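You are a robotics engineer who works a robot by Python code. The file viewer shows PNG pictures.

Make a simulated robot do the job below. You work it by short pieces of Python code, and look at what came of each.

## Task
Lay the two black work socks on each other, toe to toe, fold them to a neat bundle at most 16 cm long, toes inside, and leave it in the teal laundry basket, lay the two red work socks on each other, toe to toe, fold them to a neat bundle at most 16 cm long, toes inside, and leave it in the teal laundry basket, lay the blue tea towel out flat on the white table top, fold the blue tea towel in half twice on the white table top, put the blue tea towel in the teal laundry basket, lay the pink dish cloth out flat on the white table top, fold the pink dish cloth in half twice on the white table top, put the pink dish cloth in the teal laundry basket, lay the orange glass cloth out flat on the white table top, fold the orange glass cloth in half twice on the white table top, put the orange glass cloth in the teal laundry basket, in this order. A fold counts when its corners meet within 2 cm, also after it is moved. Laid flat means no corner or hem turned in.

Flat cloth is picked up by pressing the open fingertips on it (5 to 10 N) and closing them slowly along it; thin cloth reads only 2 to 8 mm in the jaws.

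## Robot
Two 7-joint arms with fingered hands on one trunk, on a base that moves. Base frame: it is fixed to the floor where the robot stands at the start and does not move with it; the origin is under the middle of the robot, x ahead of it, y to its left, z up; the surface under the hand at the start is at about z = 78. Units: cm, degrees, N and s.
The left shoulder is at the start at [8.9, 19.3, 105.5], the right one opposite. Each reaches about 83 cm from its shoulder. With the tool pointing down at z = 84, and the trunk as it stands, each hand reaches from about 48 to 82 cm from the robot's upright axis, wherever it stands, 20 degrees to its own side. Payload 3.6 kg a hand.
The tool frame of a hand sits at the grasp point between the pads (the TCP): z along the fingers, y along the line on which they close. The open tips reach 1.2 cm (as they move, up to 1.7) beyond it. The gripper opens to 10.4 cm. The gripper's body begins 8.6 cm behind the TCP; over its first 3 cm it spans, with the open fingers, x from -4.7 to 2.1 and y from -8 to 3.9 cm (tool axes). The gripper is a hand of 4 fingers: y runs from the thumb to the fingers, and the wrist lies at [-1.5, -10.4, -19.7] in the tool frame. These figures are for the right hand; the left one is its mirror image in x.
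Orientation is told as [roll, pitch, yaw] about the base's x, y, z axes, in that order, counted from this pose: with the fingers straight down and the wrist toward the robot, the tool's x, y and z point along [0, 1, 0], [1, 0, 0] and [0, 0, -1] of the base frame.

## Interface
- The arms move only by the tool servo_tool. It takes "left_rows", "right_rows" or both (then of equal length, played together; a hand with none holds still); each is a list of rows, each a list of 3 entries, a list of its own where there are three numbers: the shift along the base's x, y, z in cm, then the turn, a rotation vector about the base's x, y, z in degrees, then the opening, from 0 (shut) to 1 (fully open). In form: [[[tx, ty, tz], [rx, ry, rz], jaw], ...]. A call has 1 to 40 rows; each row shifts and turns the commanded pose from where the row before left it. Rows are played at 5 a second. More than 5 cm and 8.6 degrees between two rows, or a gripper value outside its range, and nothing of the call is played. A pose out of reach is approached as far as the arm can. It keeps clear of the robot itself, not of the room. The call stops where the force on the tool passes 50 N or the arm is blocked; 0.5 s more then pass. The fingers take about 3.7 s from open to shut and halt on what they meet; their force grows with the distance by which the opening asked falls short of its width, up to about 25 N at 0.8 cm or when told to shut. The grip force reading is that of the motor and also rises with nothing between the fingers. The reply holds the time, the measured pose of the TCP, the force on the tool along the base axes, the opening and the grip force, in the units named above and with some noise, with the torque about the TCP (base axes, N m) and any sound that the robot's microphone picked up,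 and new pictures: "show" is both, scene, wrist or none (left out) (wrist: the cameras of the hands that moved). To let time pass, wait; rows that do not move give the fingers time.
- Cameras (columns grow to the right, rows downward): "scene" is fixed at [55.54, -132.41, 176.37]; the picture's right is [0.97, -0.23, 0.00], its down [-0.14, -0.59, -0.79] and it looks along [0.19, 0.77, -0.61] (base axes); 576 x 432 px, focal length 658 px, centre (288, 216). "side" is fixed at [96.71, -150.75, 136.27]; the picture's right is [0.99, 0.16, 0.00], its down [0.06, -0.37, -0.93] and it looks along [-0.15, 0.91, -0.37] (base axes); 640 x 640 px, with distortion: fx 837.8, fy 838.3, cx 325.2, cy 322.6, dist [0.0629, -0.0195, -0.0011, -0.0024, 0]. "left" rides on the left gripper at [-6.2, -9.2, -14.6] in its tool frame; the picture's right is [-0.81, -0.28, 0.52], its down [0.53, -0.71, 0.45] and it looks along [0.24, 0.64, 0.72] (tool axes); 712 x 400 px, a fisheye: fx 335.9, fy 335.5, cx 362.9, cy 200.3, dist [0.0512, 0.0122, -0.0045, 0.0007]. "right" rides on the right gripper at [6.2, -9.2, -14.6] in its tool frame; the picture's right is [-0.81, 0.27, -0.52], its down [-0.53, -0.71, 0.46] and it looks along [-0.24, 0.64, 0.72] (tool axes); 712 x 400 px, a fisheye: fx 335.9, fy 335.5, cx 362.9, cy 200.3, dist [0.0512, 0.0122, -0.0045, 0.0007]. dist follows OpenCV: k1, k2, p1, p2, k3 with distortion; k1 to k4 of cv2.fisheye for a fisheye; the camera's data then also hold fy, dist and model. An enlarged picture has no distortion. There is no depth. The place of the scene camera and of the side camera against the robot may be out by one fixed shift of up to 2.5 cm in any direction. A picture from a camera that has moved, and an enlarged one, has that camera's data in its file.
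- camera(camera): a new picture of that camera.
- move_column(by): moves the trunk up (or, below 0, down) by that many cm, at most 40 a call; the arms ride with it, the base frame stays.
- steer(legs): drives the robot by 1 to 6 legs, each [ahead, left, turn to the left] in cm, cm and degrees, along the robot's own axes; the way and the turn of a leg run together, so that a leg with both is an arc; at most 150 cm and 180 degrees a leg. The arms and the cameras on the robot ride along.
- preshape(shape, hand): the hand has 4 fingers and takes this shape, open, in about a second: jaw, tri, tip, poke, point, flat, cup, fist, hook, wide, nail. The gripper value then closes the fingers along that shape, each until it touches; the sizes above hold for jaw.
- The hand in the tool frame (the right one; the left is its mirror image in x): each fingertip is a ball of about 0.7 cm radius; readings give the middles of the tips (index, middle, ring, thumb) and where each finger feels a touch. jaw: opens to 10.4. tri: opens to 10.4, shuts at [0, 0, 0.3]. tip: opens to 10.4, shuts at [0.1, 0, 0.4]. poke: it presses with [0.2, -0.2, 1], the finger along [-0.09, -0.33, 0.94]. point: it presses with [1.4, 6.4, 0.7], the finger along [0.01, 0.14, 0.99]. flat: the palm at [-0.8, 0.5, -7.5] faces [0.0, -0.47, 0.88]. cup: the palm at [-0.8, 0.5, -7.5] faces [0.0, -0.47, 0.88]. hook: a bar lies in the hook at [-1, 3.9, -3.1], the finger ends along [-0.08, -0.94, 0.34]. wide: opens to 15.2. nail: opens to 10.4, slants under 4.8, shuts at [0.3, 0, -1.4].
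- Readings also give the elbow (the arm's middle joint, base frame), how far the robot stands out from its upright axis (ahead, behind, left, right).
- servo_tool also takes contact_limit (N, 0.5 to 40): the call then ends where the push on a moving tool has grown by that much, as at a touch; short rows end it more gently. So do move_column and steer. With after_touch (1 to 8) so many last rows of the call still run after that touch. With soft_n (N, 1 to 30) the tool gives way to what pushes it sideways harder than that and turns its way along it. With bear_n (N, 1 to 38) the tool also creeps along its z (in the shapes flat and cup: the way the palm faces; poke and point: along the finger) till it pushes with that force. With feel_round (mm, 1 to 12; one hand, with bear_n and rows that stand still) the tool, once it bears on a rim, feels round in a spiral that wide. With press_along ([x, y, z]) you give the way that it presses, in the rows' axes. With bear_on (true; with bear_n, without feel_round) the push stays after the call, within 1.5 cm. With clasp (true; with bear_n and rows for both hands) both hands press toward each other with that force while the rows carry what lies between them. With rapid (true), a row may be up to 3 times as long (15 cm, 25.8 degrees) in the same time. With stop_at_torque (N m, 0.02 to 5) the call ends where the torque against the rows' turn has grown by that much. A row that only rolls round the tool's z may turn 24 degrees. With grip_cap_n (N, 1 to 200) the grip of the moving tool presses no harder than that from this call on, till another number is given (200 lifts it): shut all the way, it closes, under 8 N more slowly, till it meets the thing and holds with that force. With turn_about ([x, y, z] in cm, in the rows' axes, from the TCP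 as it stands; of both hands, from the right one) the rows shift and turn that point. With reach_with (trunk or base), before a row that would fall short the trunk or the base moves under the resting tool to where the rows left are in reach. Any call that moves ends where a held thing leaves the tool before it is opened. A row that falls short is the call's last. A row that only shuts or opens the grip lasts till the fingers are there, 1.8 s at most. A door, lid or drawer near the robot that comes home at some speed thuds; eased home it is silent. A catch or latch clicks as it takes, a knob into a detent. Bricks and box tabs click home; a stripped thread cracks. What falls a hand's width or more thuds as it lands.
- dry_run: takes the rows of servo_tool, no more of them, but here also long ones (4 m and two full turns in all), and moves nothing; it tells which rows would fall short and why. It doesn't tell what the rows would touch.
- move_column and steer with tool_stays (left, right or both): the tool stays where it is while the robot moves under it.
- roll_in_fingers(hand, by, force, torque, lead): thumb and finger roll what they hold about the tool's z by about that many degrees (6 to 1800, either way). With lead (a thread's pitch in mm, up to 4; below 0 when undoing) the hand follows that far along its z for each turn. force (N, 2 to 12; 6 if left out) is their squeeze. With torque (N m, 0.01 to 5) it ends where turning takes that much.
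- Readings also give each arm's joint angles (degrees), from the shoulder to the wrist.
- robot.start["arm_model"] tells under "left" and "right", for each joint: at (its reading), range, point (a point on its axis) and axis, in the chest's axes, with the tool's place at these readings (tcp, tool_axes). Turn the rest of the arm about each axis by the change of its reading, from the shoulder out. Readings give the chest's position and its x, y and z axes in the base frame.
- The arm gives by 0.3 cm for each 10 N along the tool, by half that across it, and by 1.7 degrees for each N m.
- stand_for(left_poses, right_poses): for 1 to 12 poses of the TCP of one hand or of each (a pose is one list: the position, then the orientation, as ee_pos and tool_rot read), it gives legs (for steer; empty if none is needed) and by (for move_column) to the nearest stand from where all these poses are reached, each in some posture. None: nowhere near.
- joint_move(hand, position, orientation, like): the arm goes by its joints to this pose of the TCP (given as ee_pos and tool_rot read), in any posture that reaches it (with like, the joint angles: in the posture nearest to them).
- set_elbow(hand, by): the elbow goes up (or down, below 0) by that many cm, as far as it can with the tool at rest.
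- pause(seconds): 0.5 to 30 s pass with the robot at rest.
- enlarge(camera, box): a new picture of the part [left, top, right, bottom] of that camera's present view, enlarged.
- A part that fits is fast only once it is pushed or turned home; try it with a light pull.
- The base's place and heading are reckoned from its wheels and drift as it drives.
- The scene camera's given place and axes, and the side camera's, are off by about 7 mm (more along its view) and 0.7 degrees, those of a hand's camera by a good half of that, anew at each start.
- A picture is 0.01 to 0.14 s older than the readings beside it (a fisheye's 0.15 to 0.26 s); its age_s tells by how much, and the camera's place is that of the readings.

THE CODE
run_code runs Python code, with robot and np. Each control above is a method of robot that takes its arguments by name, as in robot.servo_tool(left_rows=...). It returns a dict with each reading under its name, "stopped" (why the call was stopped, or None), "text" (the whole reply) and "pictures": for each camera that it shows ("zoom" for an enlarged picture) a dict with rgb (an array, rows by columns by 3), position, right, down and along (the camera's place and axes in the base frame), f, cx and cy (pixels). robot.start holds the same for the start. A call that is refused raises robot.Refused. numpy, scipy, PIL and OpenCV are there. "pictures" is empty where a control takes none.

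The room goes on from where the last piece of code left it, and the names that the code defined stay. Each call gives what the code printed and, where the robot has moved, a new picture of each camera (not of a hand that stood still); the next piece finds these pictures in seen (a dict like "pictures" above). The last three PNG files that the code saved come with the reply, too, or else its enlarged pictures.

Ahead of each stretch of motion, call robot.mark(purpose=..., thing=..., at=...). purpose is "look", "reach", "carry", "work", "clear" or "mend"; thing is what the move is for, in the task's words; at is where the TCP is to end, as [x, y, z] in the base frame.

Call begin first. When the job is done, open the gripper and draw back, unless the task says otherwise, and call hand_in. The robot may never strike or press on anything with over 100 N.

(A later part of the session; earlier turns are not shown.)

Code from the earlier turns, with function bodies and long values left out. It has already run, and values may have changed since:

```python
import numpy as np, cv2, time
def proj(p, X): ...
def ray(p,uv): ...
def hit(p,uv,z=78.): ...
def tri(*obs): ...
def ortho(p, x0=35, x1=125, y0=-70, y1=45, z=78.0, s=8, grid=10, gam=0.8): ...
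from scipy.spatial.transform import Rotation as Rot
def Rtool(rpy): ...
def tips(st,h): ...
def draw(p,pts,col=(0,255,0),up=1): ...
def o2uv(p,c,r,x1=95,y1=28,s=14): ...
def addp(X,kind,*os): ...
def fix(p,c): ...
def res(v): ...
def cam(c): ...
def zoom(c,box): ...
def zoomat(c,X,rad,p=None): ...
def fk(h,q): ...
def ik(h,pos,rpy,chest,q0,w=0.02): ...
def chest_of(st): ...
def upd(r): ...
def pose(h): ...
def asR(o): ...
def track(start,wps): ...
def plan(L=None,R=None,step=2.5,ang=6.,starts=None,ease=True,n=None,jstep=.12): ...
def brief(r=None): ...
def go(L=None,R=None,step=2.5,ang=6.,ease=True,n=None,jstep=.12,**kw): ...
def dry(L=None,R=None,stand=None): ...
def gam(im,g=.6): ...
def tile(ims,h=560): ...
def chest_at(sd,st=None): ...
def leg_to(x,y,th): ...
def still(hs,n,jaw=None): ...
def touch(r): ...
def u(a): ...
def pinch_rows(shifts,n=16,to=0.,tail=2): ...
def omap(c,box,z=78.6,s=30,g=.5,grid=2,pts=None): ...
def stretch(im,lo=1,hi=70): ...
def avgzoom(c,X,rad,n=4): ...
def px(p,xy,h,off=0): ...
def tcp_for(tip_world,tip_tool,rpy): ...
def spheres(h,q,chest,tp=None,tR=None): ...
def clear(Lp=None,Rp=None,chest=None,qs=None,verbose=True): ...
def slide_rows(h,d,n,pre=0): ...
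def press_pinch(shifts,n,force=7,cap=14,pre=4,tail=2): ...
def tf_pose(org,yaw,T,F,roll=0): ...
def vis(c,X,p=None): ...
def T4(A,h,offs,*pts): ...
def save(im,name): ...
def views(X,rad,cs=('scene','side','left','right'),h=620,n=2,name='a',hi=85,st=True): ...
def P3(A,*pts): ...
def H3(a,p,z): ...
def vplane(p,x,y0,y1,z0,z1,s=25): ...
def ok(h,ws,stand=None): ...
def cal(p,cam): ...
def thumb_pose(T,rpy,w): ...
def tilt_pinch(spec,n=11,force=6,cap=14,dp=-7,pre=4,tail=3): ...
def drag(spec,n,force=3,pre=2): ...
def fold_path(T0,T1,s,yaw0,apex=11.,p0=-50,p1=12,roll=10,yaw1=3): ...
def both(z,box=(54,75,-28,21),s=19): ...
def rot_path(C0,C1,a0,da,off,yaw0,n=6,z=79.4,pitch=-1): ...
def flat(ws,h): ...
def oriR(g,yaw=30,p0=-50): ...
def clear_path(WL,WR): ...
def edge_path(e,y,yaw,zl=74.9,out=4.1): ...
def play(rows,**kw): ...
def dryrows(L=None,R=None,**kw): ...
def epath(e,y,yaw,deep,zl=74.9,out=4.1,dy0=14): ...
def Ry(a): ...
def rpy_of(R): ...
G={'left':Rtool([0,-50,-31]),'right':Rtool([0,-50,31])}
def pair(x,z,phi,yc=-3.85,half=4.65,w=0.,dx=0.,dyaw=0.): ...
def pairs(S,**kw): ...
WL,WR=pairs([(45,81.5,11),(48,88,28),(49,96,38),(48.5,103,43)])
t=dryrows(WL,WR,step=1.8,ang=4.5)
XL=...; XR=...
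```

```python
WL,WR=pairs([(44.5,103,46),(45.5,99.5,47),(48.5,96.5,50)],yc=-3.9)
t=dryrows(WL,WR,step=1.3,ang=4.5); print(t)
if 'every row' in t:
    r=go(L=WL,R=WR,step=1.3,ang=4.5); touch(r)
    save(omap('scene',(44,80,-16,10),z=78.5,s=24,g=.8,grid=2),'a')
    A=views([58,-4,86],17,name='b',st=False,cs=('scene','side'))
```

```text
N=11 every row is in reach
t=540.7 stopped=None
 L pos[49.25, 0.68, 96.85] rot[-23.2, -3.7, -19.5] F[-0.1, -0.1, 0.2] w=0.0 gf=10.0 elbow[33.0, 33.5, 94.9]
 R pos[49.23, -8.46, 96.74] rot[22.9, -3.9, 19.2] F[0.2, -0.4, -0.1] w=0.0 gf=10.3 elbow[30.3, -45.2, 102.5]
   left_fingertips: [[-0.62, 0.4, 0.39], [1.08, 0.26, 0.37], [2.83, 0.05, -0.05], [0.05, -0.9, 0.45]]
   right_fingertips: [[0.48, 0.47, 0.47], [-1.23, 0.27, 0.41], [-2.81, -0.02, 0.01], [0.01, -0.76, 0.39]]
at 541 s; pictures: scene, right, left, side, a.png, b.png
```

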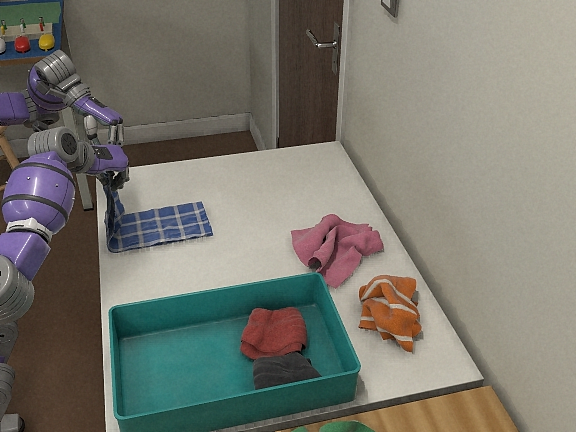

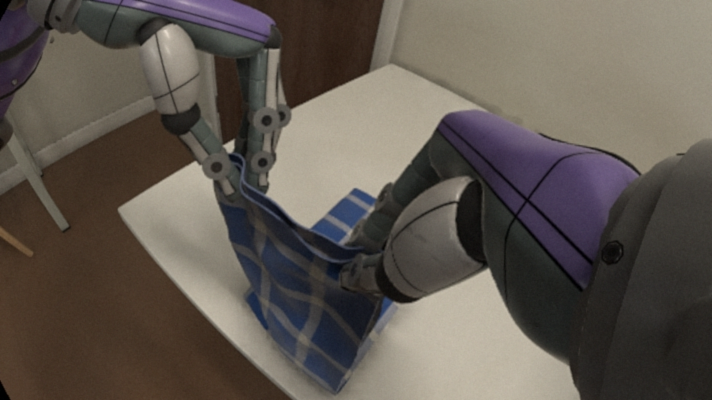

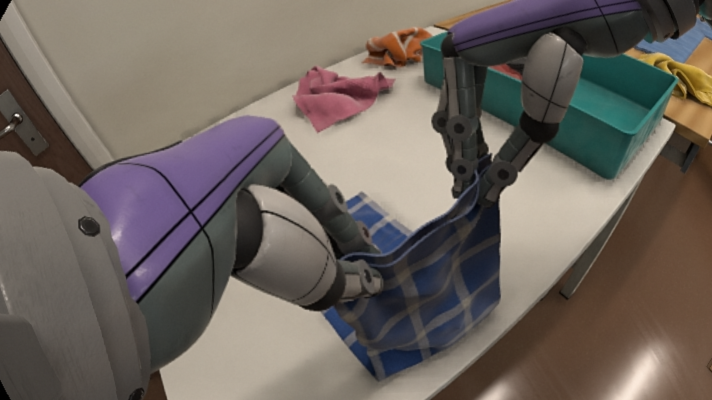

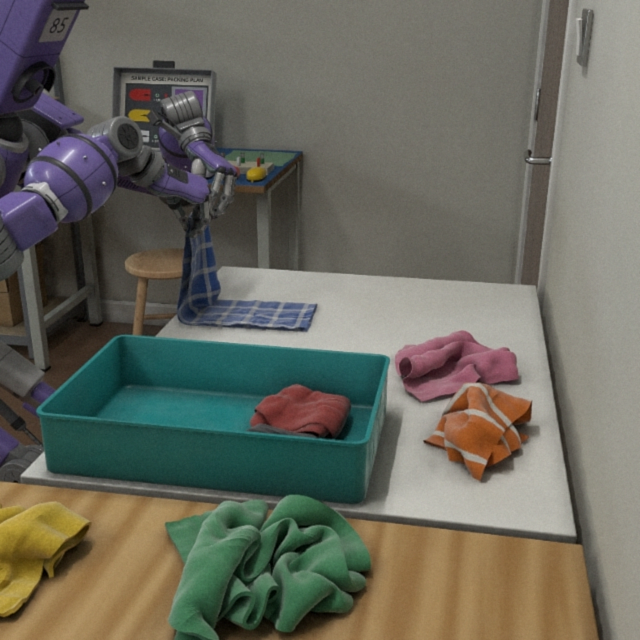

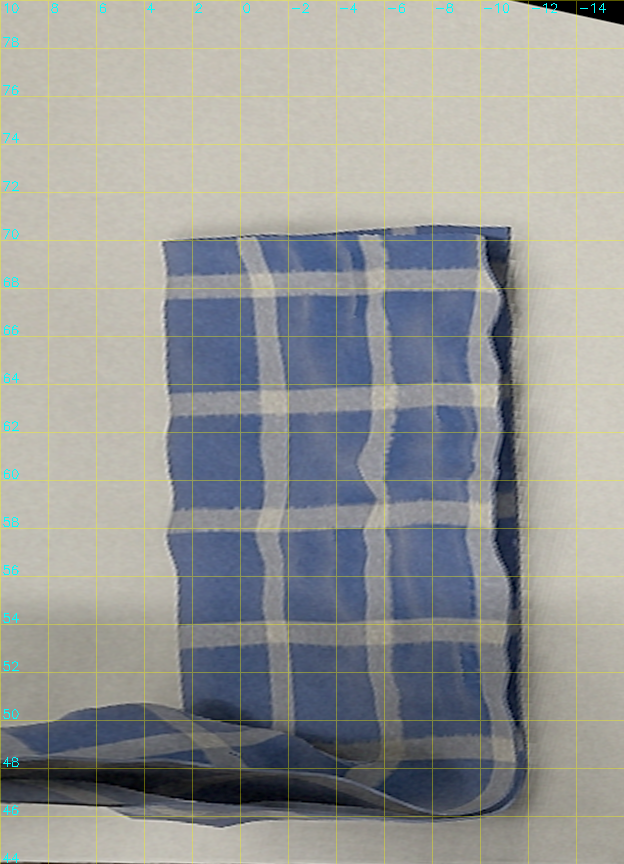

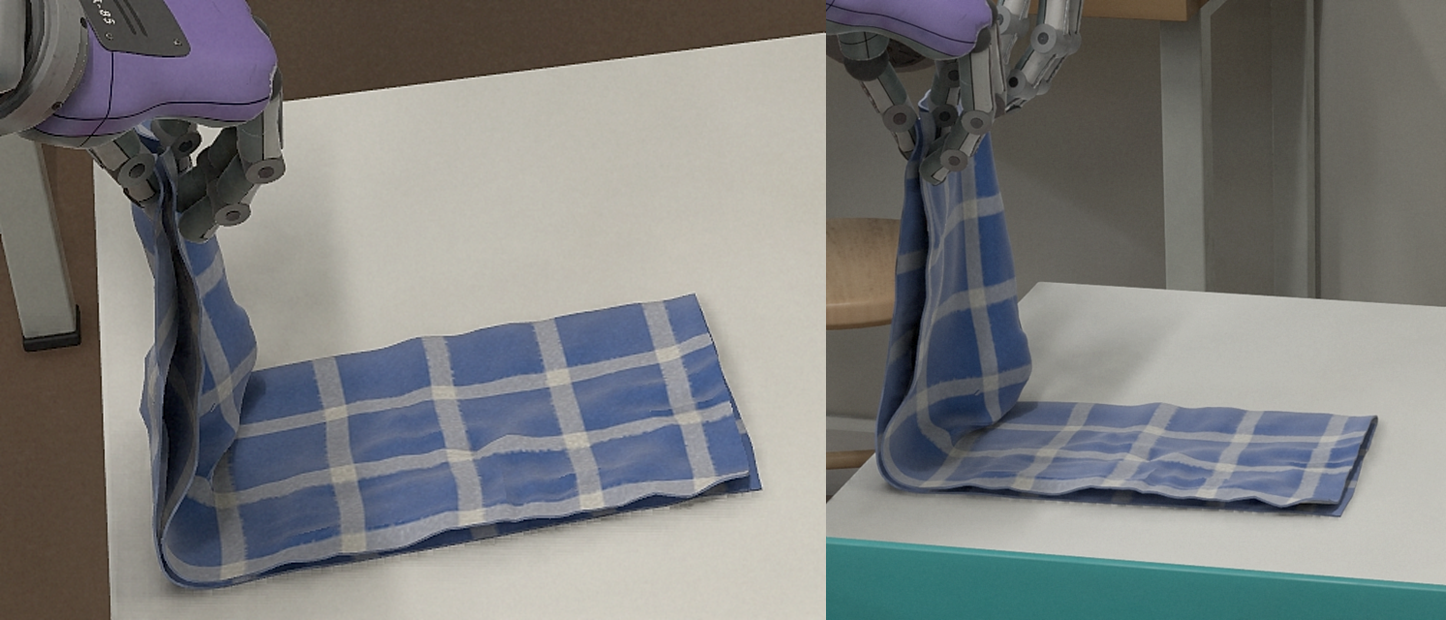

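```python
WL,WR=pairs([(53,96.3,54),(58,93.9,59),(62.5,89.7,65),(65.7,84.8,70),(67.1,81.6,72)],yc=-3.85,half=4.75,dyaw=1.5)
t=dryrows(WL,WR,step=1.5,ang=4.5); print(t)
if 'every row' in t:
    r=go(L=WL,R=WR,step=1.5,ang=4.5); touch(r)
    save(both(79.3,(46,76,-16,8),s=30),'a')
    A=views([63,-4,80],12,name='b',st=False,cs=('scene','side'))
```

```text
N=19 every row is in reach
t=545.3 stopped=None
 L pos[67.66, 0.77, 81.66] rot[-30.8, 16.5, -18.7] F[0.1, 0.0, 0.4] w=0.0 gf=9.9 elbow[38.6, 21.2, 96.0]
 R pos[67.93, -8.39, 81.67] rot[30.9, 16.8, 21.9] F[0.3, -0.4, -0.9] w=0.0 gf=10.0 elbow[39.2, -28.1, 99.5]
   left_fingertips: [[-0.62, 0.4, 0.39], [1.08, 0.26, 0.37], [2.83, 0.05, -0.05], [0.03, -0.85, 0.44]]
   right_fingertips: [[0.48, 0.47, 0.47], [-1.23, 0.27, 0.41], [-2.81, -0.02, 0.01], [0.01, -0.76, 0.39]]
at 545 s; pictures: scene, right, left, side, a.png, b.png
```

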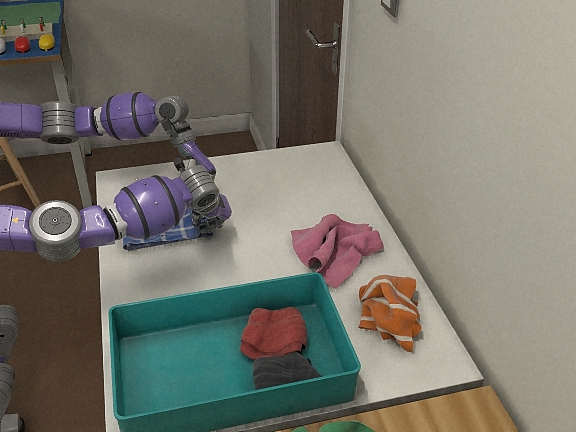

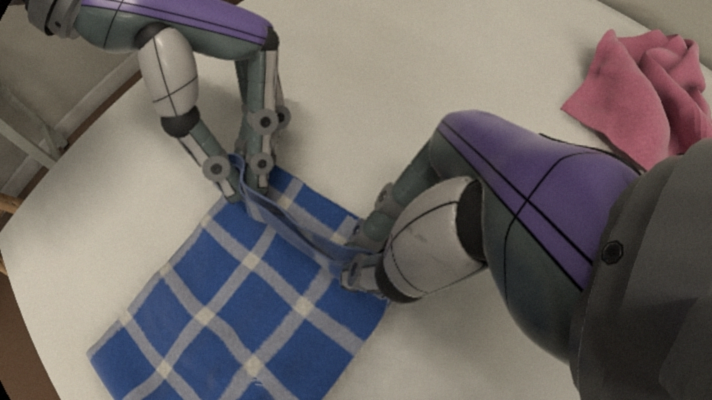

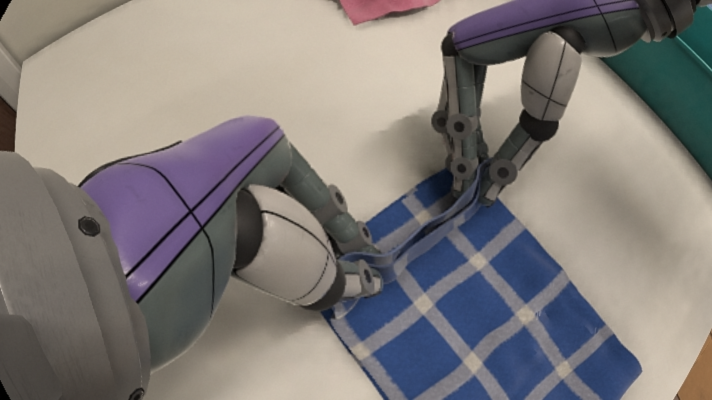

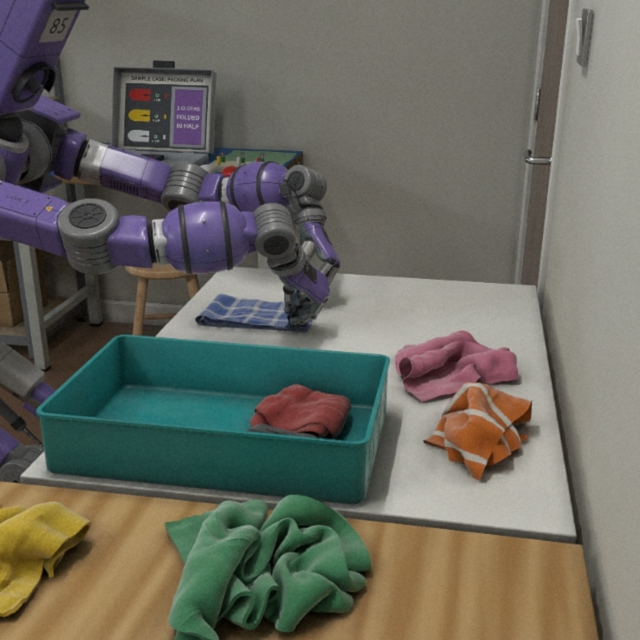

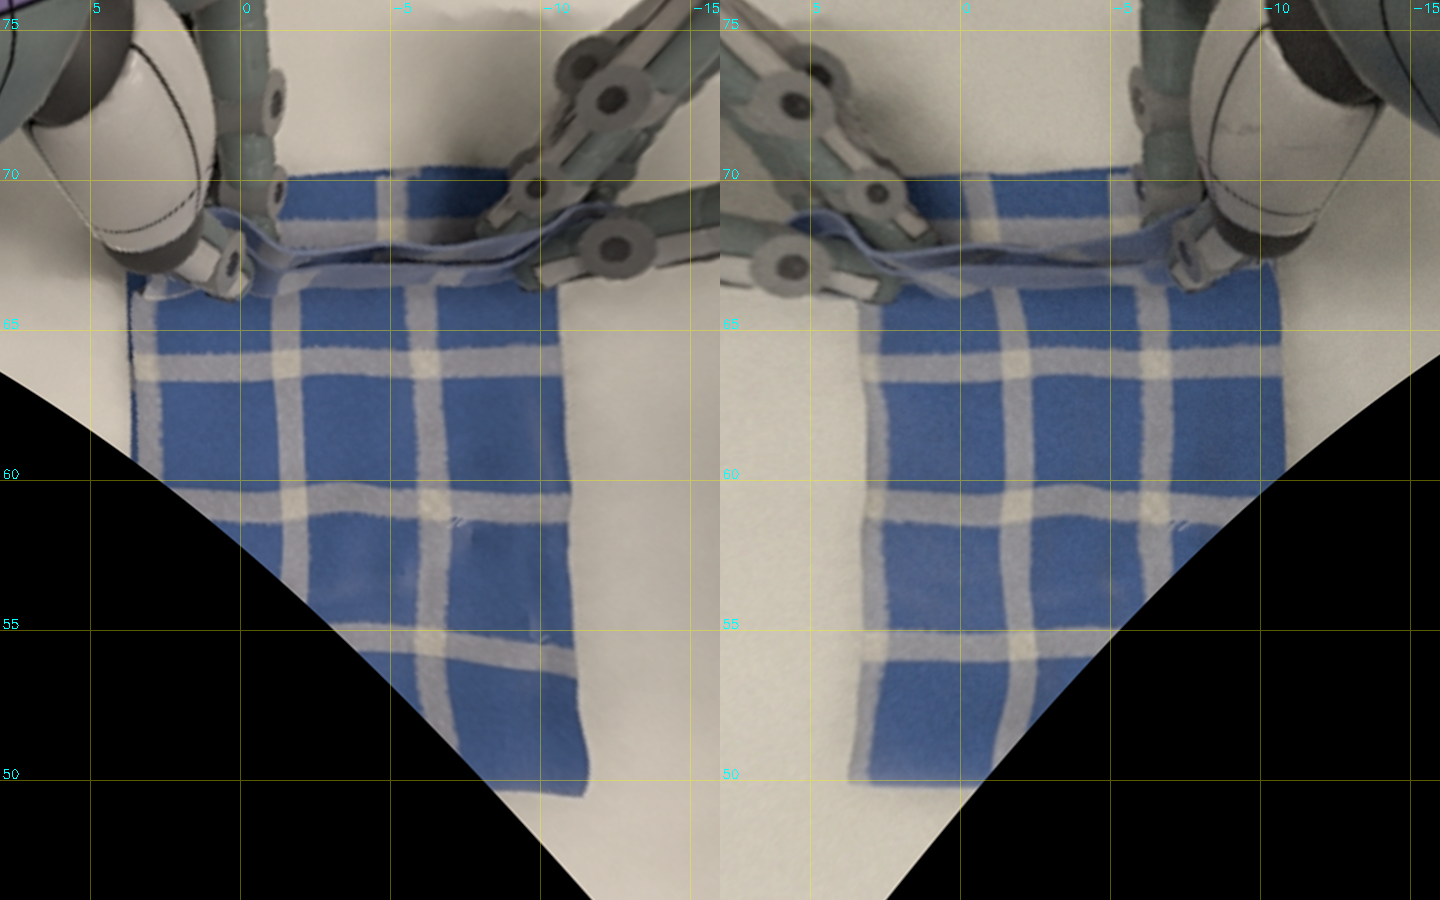

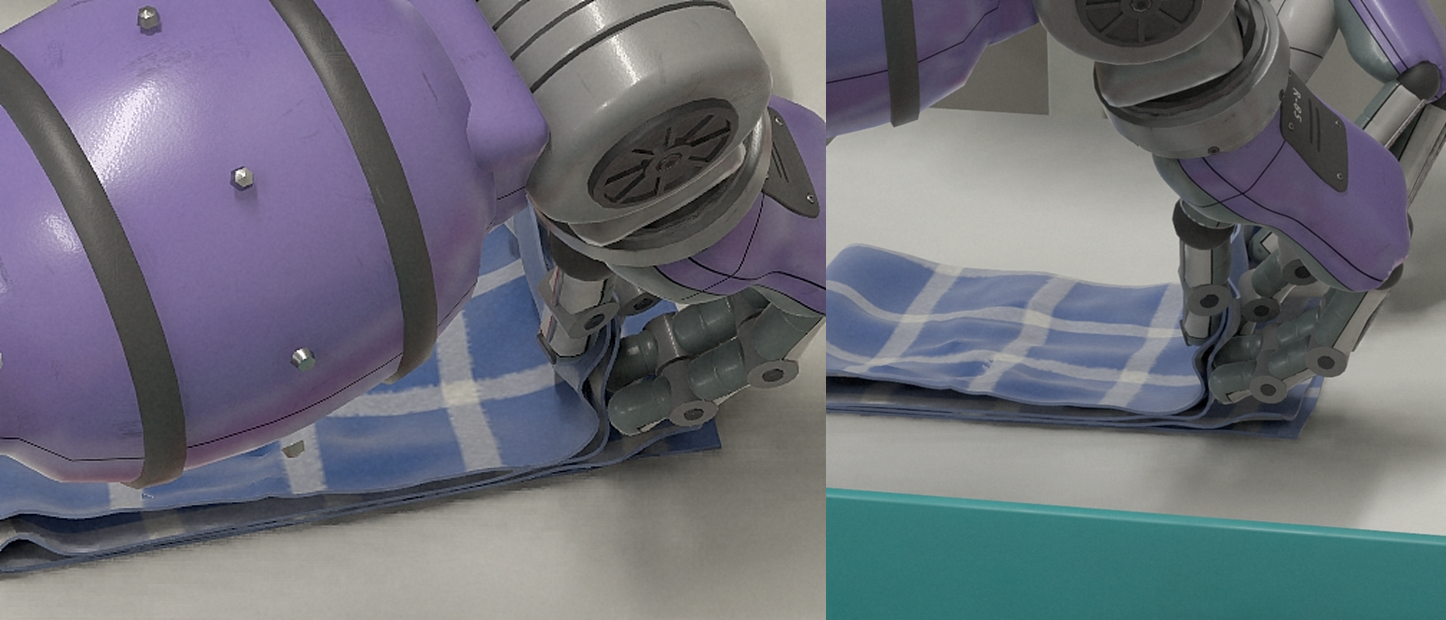

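```python
WL,WR=pairs([(65.5,85,70),(62,90,65),(57.6,93.8,59),(56.7,93.2,59),(61.1,89.1,65),(64.4,84.4,70),(65.8,81.3,73)],yc=-3.85,half=4.75,dyaw=1.5)
t=dryrows(WL,WR,step=1.6,ang=4.5); print(t)
if 'every row' in t:
    robot.mark(purpose='mend',thing='blue tea towel',at=[float(x) for x in WR[-1][0]])
    r=go(L=WL,R=WR,step=1.6,ang=4.5); touch(r)
    save(both(79.3,(46,76,-16,8),s=30),'a')
    A=views([59,-6,80],13,name='b',st=False,cs=('scene','side'))
```

```text
N=22 every row is in reach
t=550.2 stopped=None
 L pos[66.55, 0.75, 81.29] rot[-31.0, 17.3, -18.9] F[0.2, 0.0, 0.4] w=0.0 gf=9.9 elbow[38.19, 22.0, 95.2]
 R pos[66.73, -8.48, 81.34] rot[31.5, 17.6, 21.7] F[-0.2, -0.2, -0.9] w=0.0 gf=10.0 elbow[38.7, -29.81, 98.9]
   left_fingertips: [[-0.62, 0.4, 0.39], [1.08, 0.26, 0.37], [2.83, 0.05, -0.05], [0.03, -0.85, 0.44]]
   right_fingertips: [[0.48, 0.47, 0.47], [-1.23, 0.27, 0.41], [-2.81, -0.02, 0.01], [0.01, -0.76, 0.39]]
at 550 s; pictures: scene, right, left, side, a.png, b.png
```

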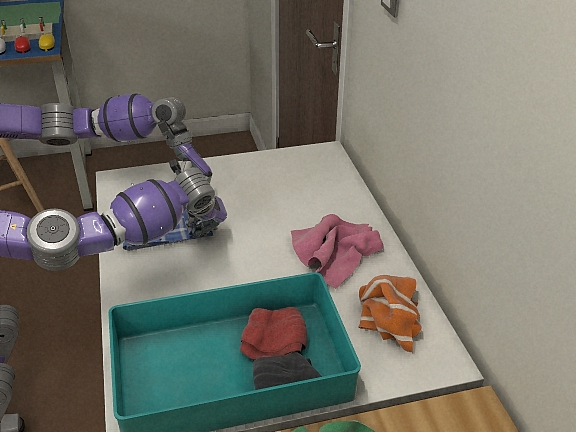

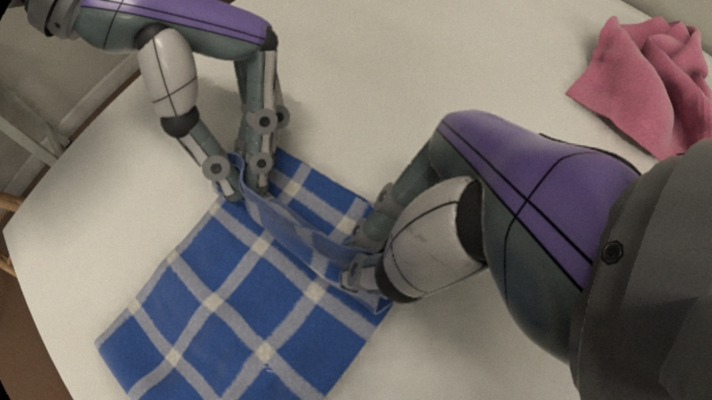

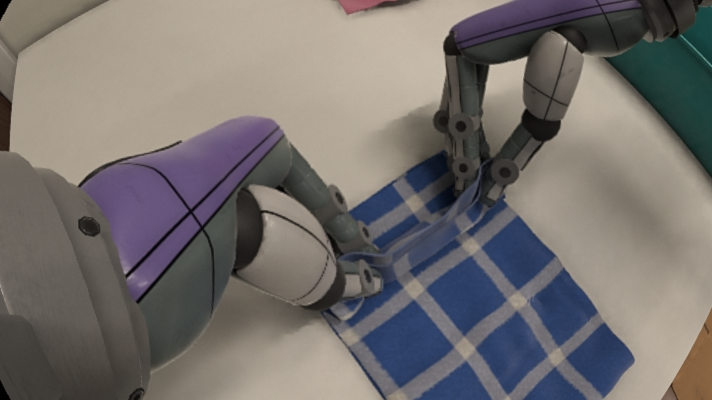

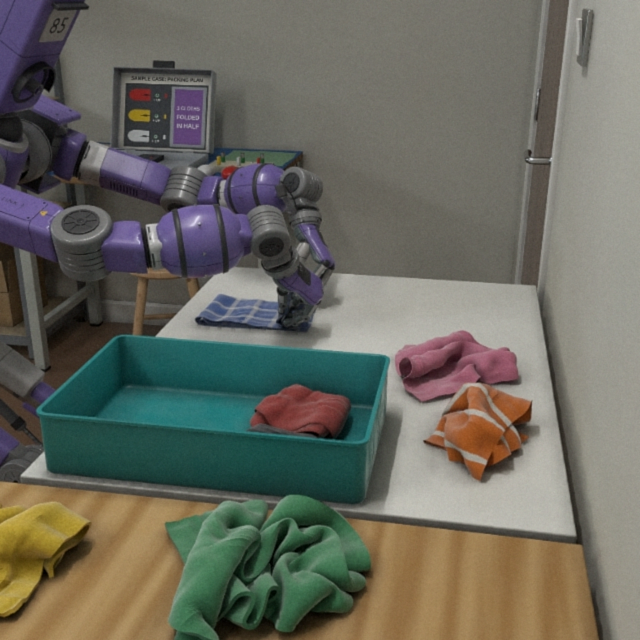

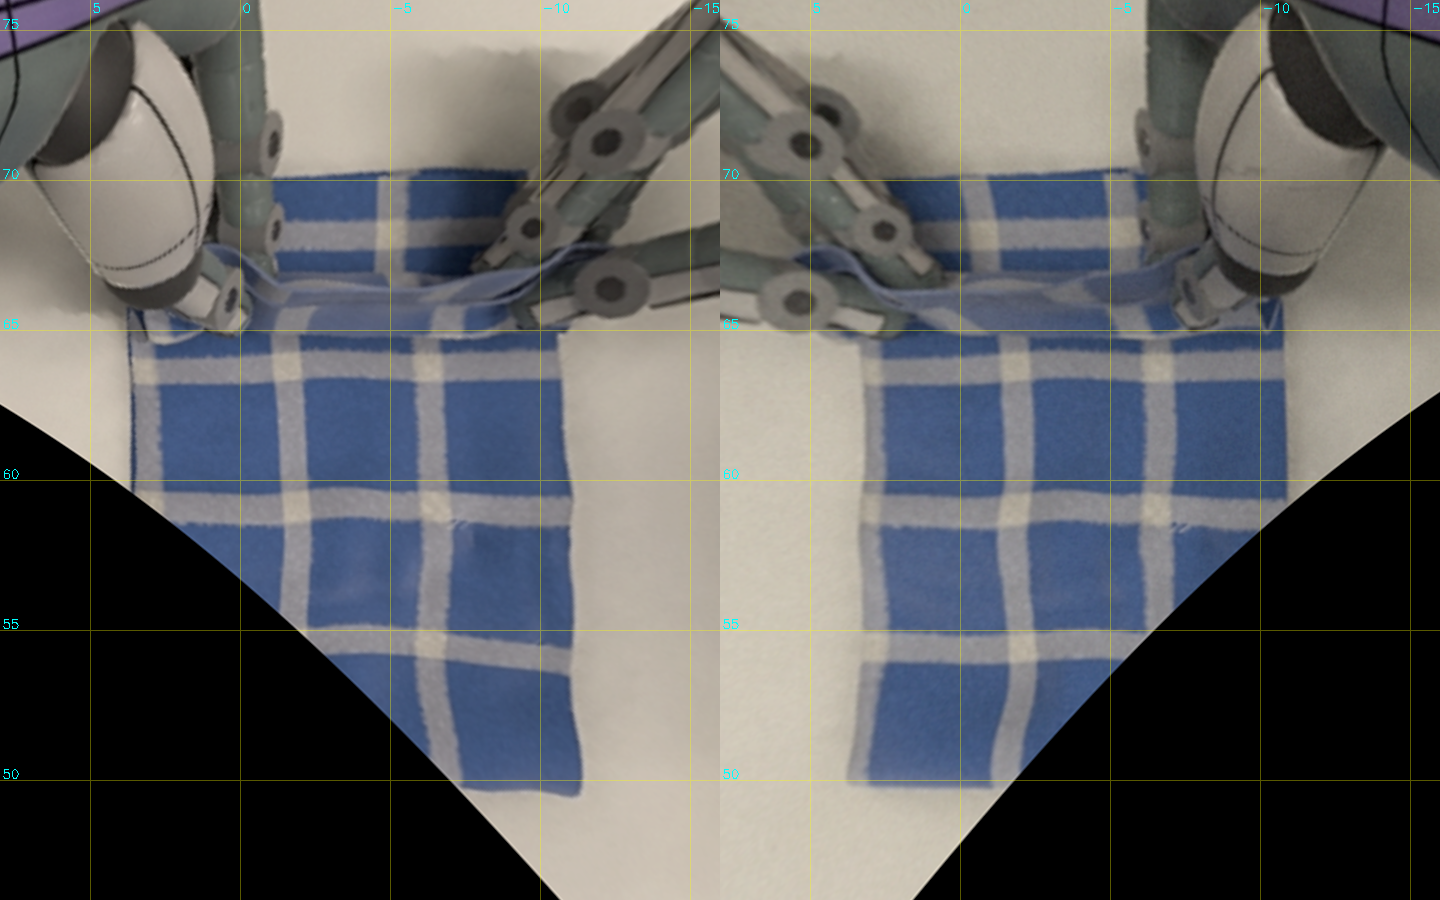

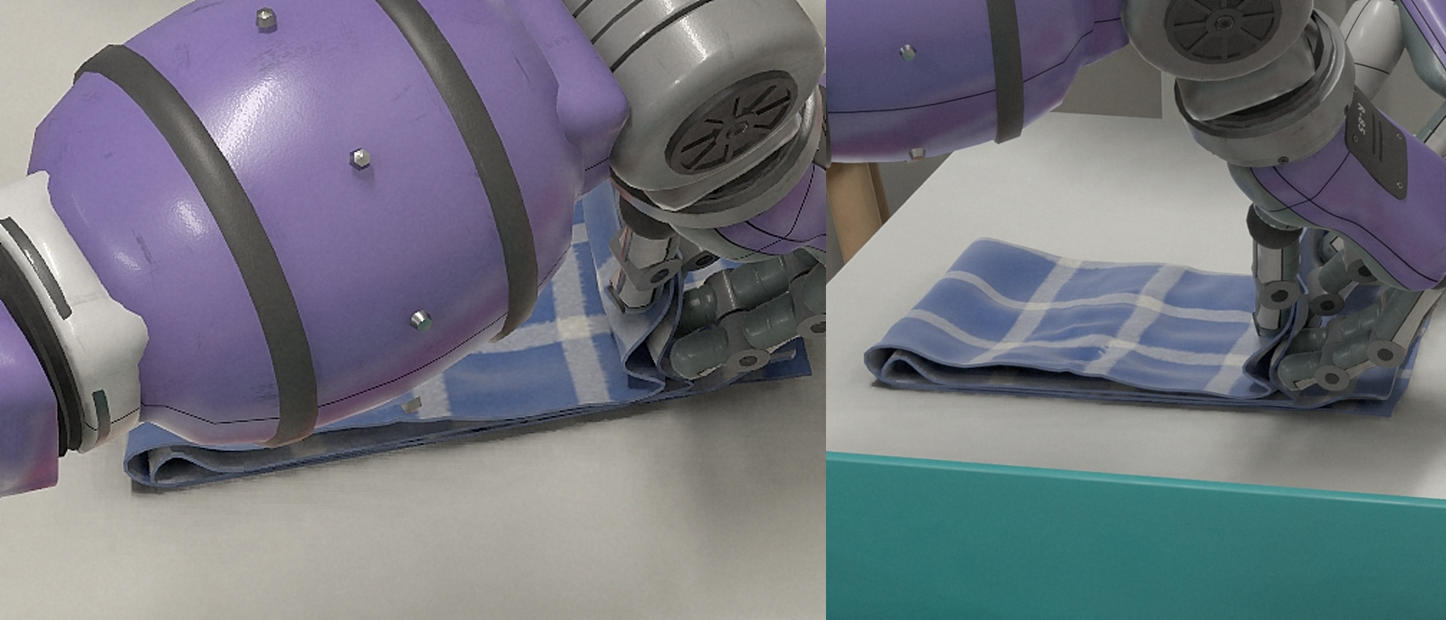

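```python
WL,WR=pairs([(66.3,84.5,71),(62.8,90.8,65),(56.8,95.2,58),(50.5,96.3,52),(47.8,95.4,50)],yc=-3.85,half=4.75,dyaw=1.)
t=dryrows(WL,WR,step=1.8,ang=4.5); print(t)
if 'every row' in t:
    r=go(L=WL,R=WR,step=1.8,ang=4.5); touch(r)
    A=views([55,-5,84],15,name='b',st=False,cs=('scene','side'))
    save(omap('scene',(42,76,-16,10),z=78.5,s=24,g=.8,grid=2),'a')
```

```text
N=17 every row is in reach
t=554.1 stopped=None
 L pos[48.38, 0.75, 95.68] rot[-23.5, -3.8, -18.1] F[0.1, 0.0, -0.2] w=0.0 gf=10.0 elbow[32.2, 34.1, 94.1]
 R pos[48.58, -8.44, 95.68] rot[23.3, -4.0, 20.6] F[0.2, -0.6, 0.0] w=0.0 gf=9.7 elbow[29.7, -45.7, 102.2]
   left_fingertips: [[-0.62, 0.4, 0.39], [1.08, 0.26, 0.37], [2.83, 0.05, -0.05], [0.03, -0.85, 0.44]]
   right_fingertips: [[0.48, 0.47, 0.47], [-1.23, 0.27, 0.41], [-2.81, -0.02, 0.01], [0.01, -0.76, 0.39]]
at 554 s; pictures: scene, right, left, side, b.png, a.png
```

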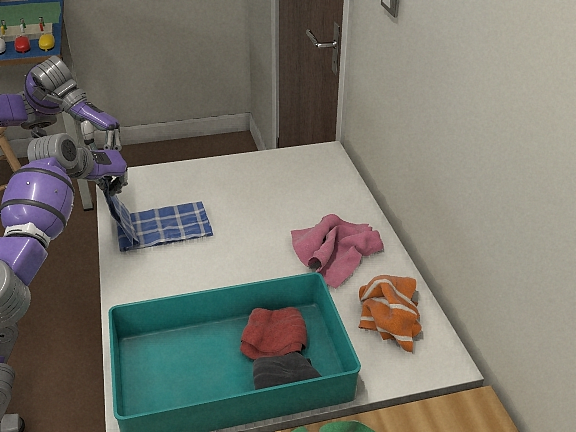

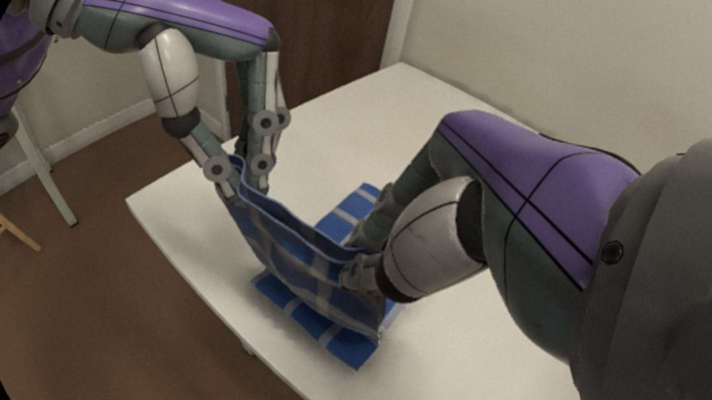

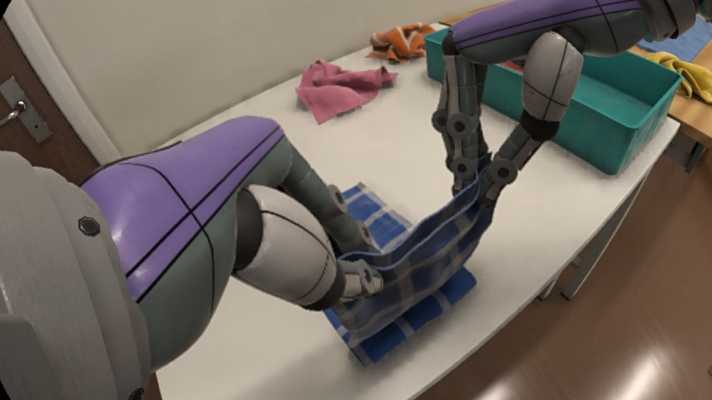

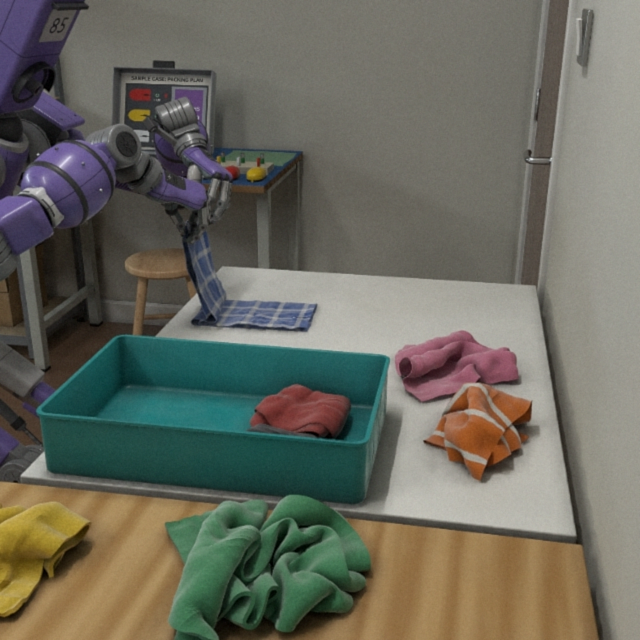

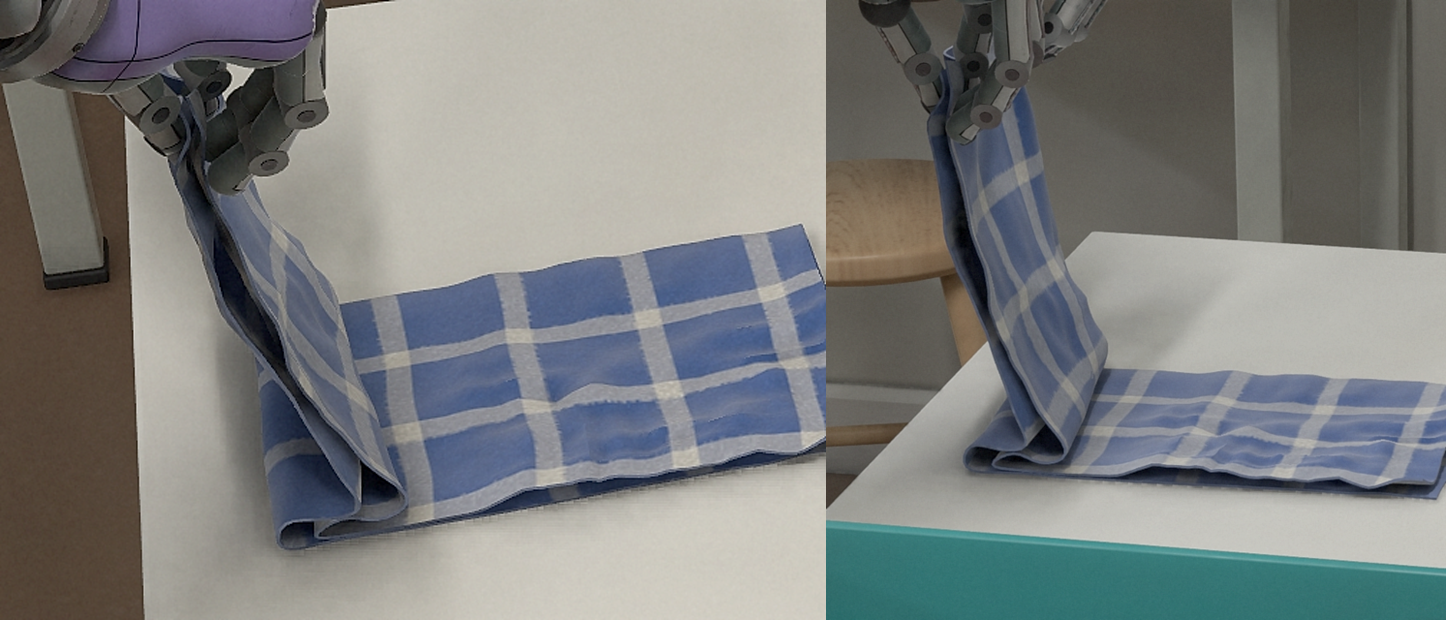

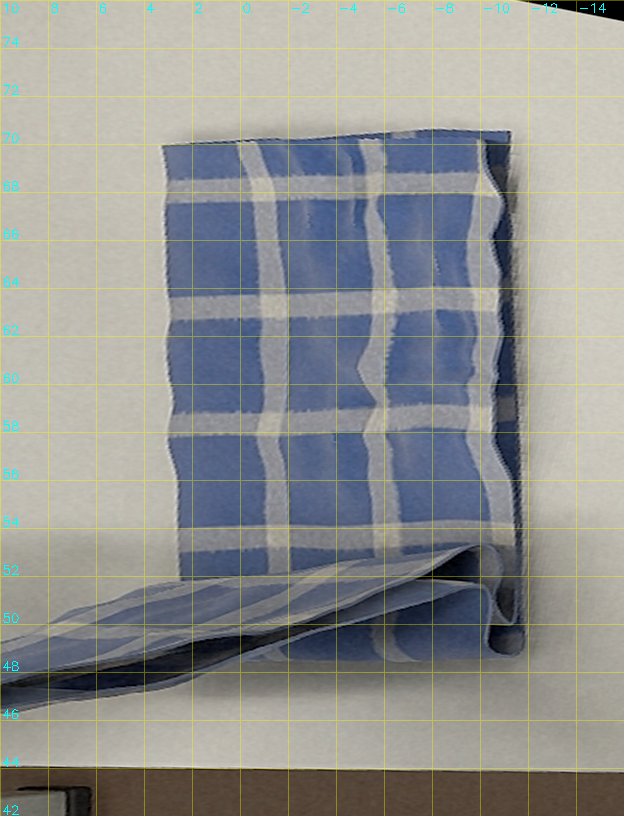

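```python
WL,WR=pairs([(52.3,94.7,55),(57,91.6,61),(61.5,87.3,66),(64.8,83.6,71),(66.4,81.1,73)],yc=-3.85,half=4.75,dyaw=1.5)
t=dryrows(WL,WR,step=1.5,ang=4.5); print(t)
if 'every row' in t:
    robot.mark(purpose='work',thing='blue tea towel',at=[float(x) for x in WR[-1][0]])
    r=go(L=WL,R=WR,step=1.5,ang=4.5); touch(r)
    save(both(79.3,(46,76,-16,8),s=30),'a')
    A=views([59,-6,80],13,name='b',st=False,cs=('scene','side'))
```

```text
N=18 every row is in reach
t=558.2 stopped=None
 L pos[67.12, 0.79, 81.09] rot[-31.0, 17.9, -19.2] F[0.2, -0.3, 0.3] w=0.0 gf=9.8 elbow[38.6, 21.2, 96.0]
 R pos[67.34, -8.42, 81.12] rot[30.6, 17.5, 21.9] F[0.5, 0.2, -0.7] w=0.0 gf=10.0 elbow[39.0, -28.6, 99.3]
   left_fingertips: [[-0.62, 0.4, 0.39], [1.08, 0.26, 0.37], [2.83, 0.05, -0.05], [0.03, -0.85, 0.44]]
   right_fingertips: [[0.48, 0.47, 0.47], [-1.23, 0.27, 0.41], [-2.81, -0.02, 0.01], [0.01, -0.76, 0.39]]
at 558 s; pictures: scene, right, left, side, a.png, b.png
```

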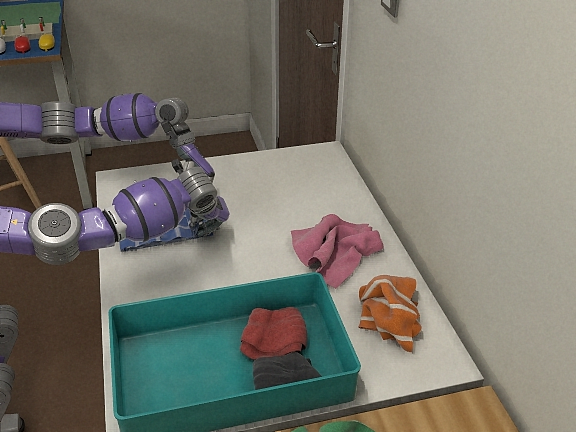

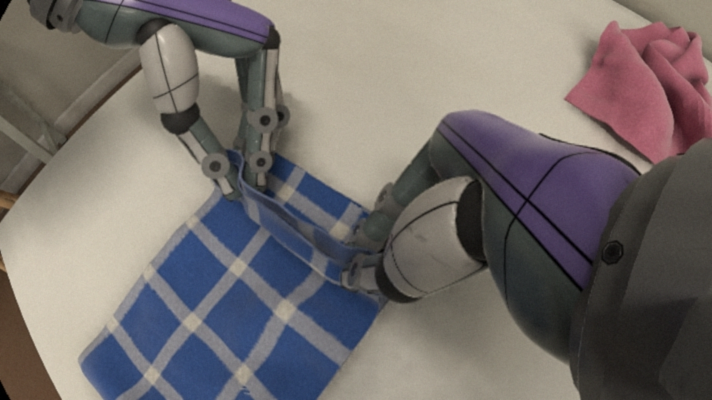

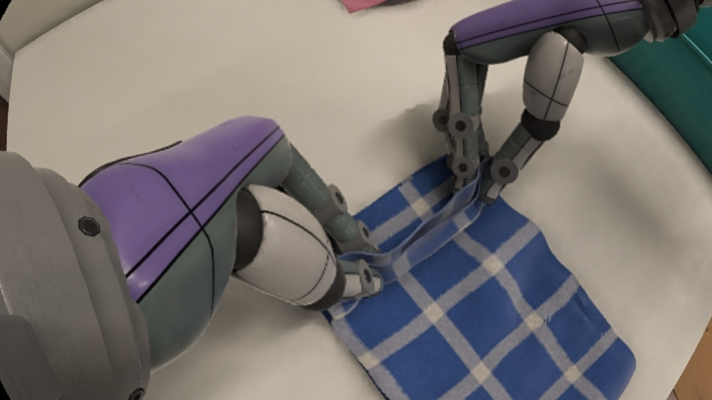

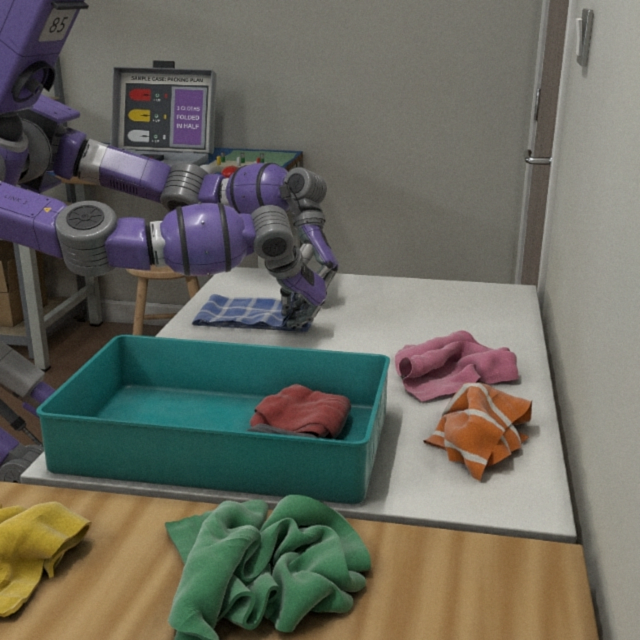

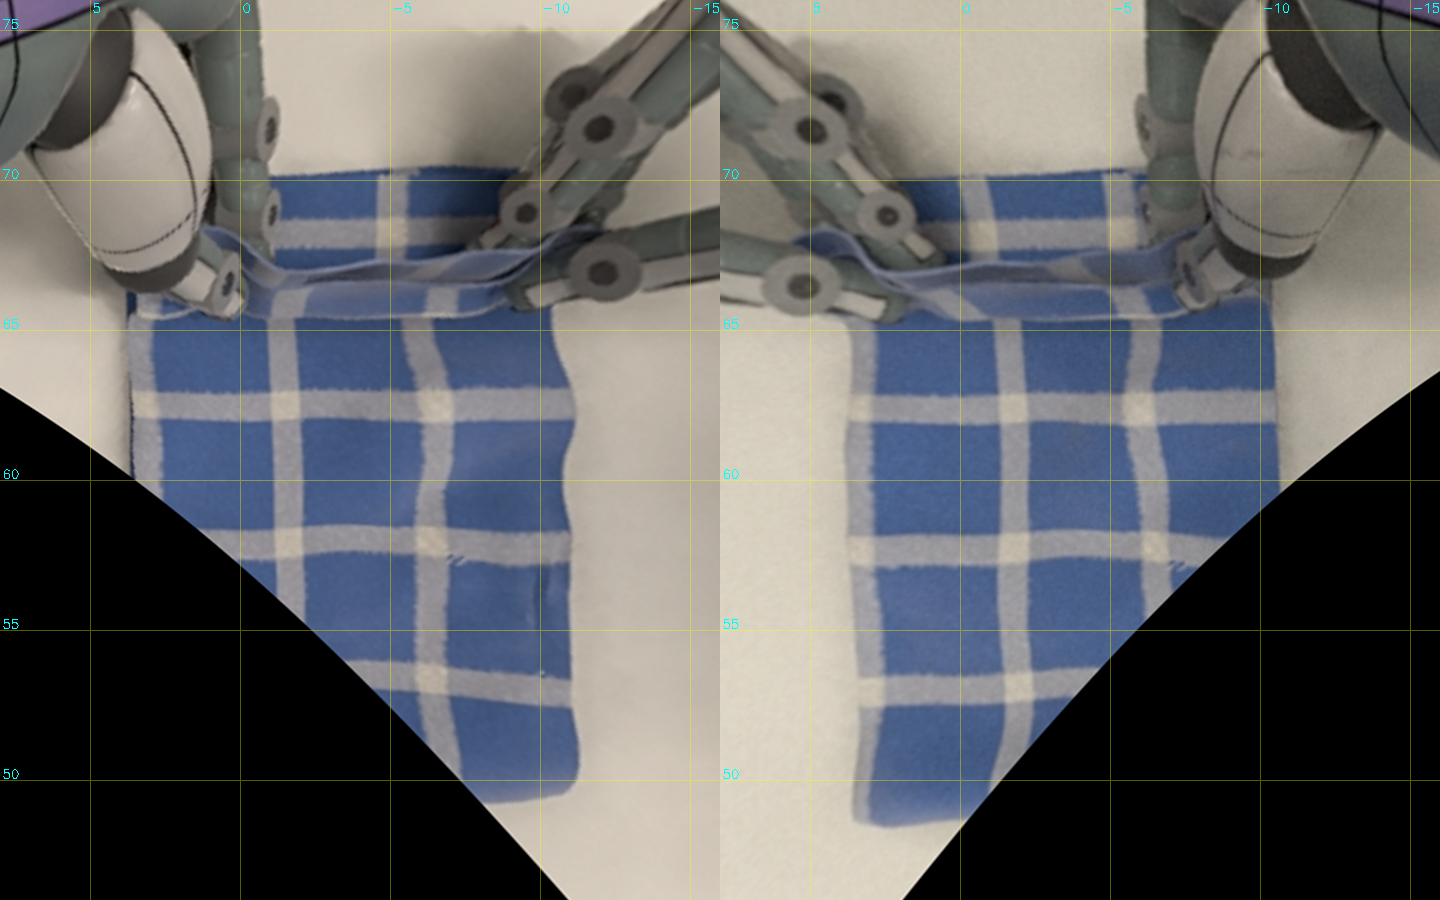

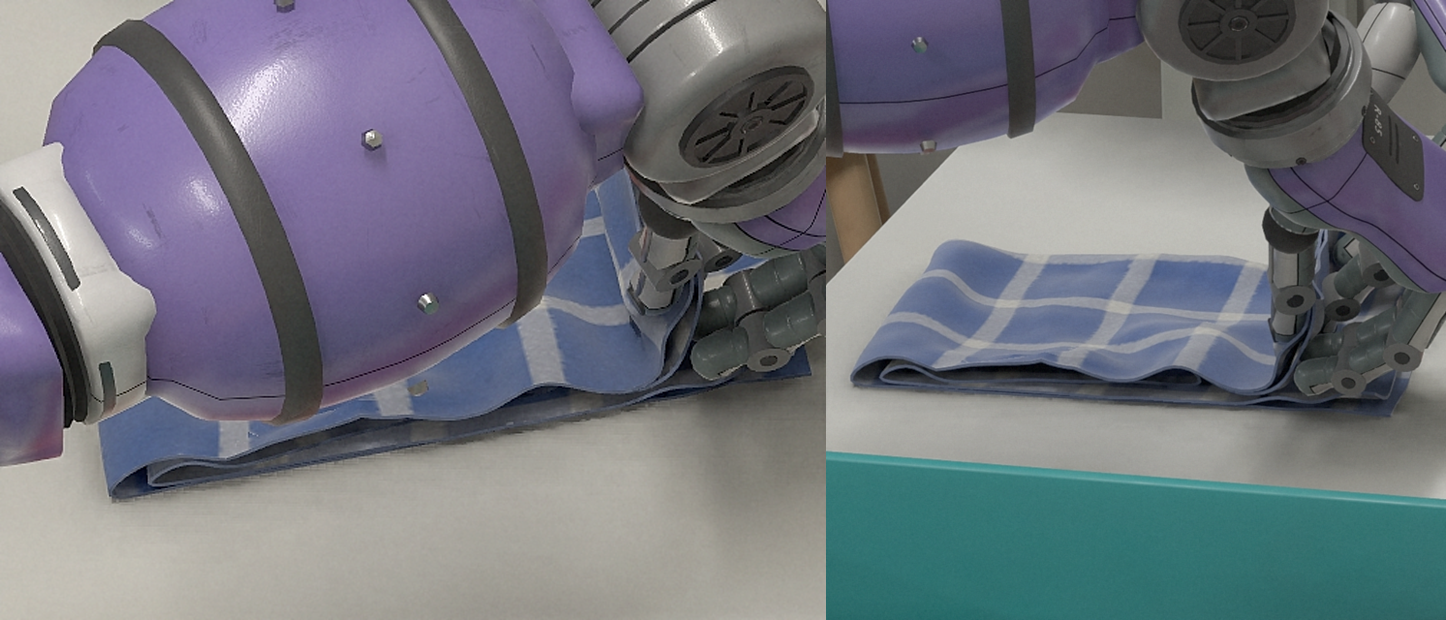

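```python
def pw(x,z,phi,w): return pair(x,z,phi,yc=-3.85,half=4.75,w=w,dyaw=1.5)
P=[pw(67.0,80.9,73,0),pw(67.2,81.0,60,3.4),pw(67.8,84.5,50,3.8)]
WL,WR=[p[0] for p in P],[p[1] for p in P]
t=dryrows(WL,WR,step=1.,ang=3,jstep=.06); print(t); print(dry(WL[:2],WR[:2])); clear_path(WL,WR)
```

```text
N=12 every row is in reach
every row is in reach
left fingertips at the last pose, as now bent (base frame): [[69.6, -0.5, 80.9], [69.9, 1.0, 80.2], [70.1, 2.7, 79.8], [68.6, 0.4, 80.8]]
right fingertips at the last pose, as now bent (base frame): [[69.9, -7.0, 80.7], [70.2, -8.6, 80.1], [70.5, -10.2, 79.8], [68.8, -8.0, 80.7]]
(5.2, 'fingers', 'fingers') (3.3, 'fingers', 'fingers') (3.3, 'fingers', 'fingers')
at 558 s; pictures: scene, side
```

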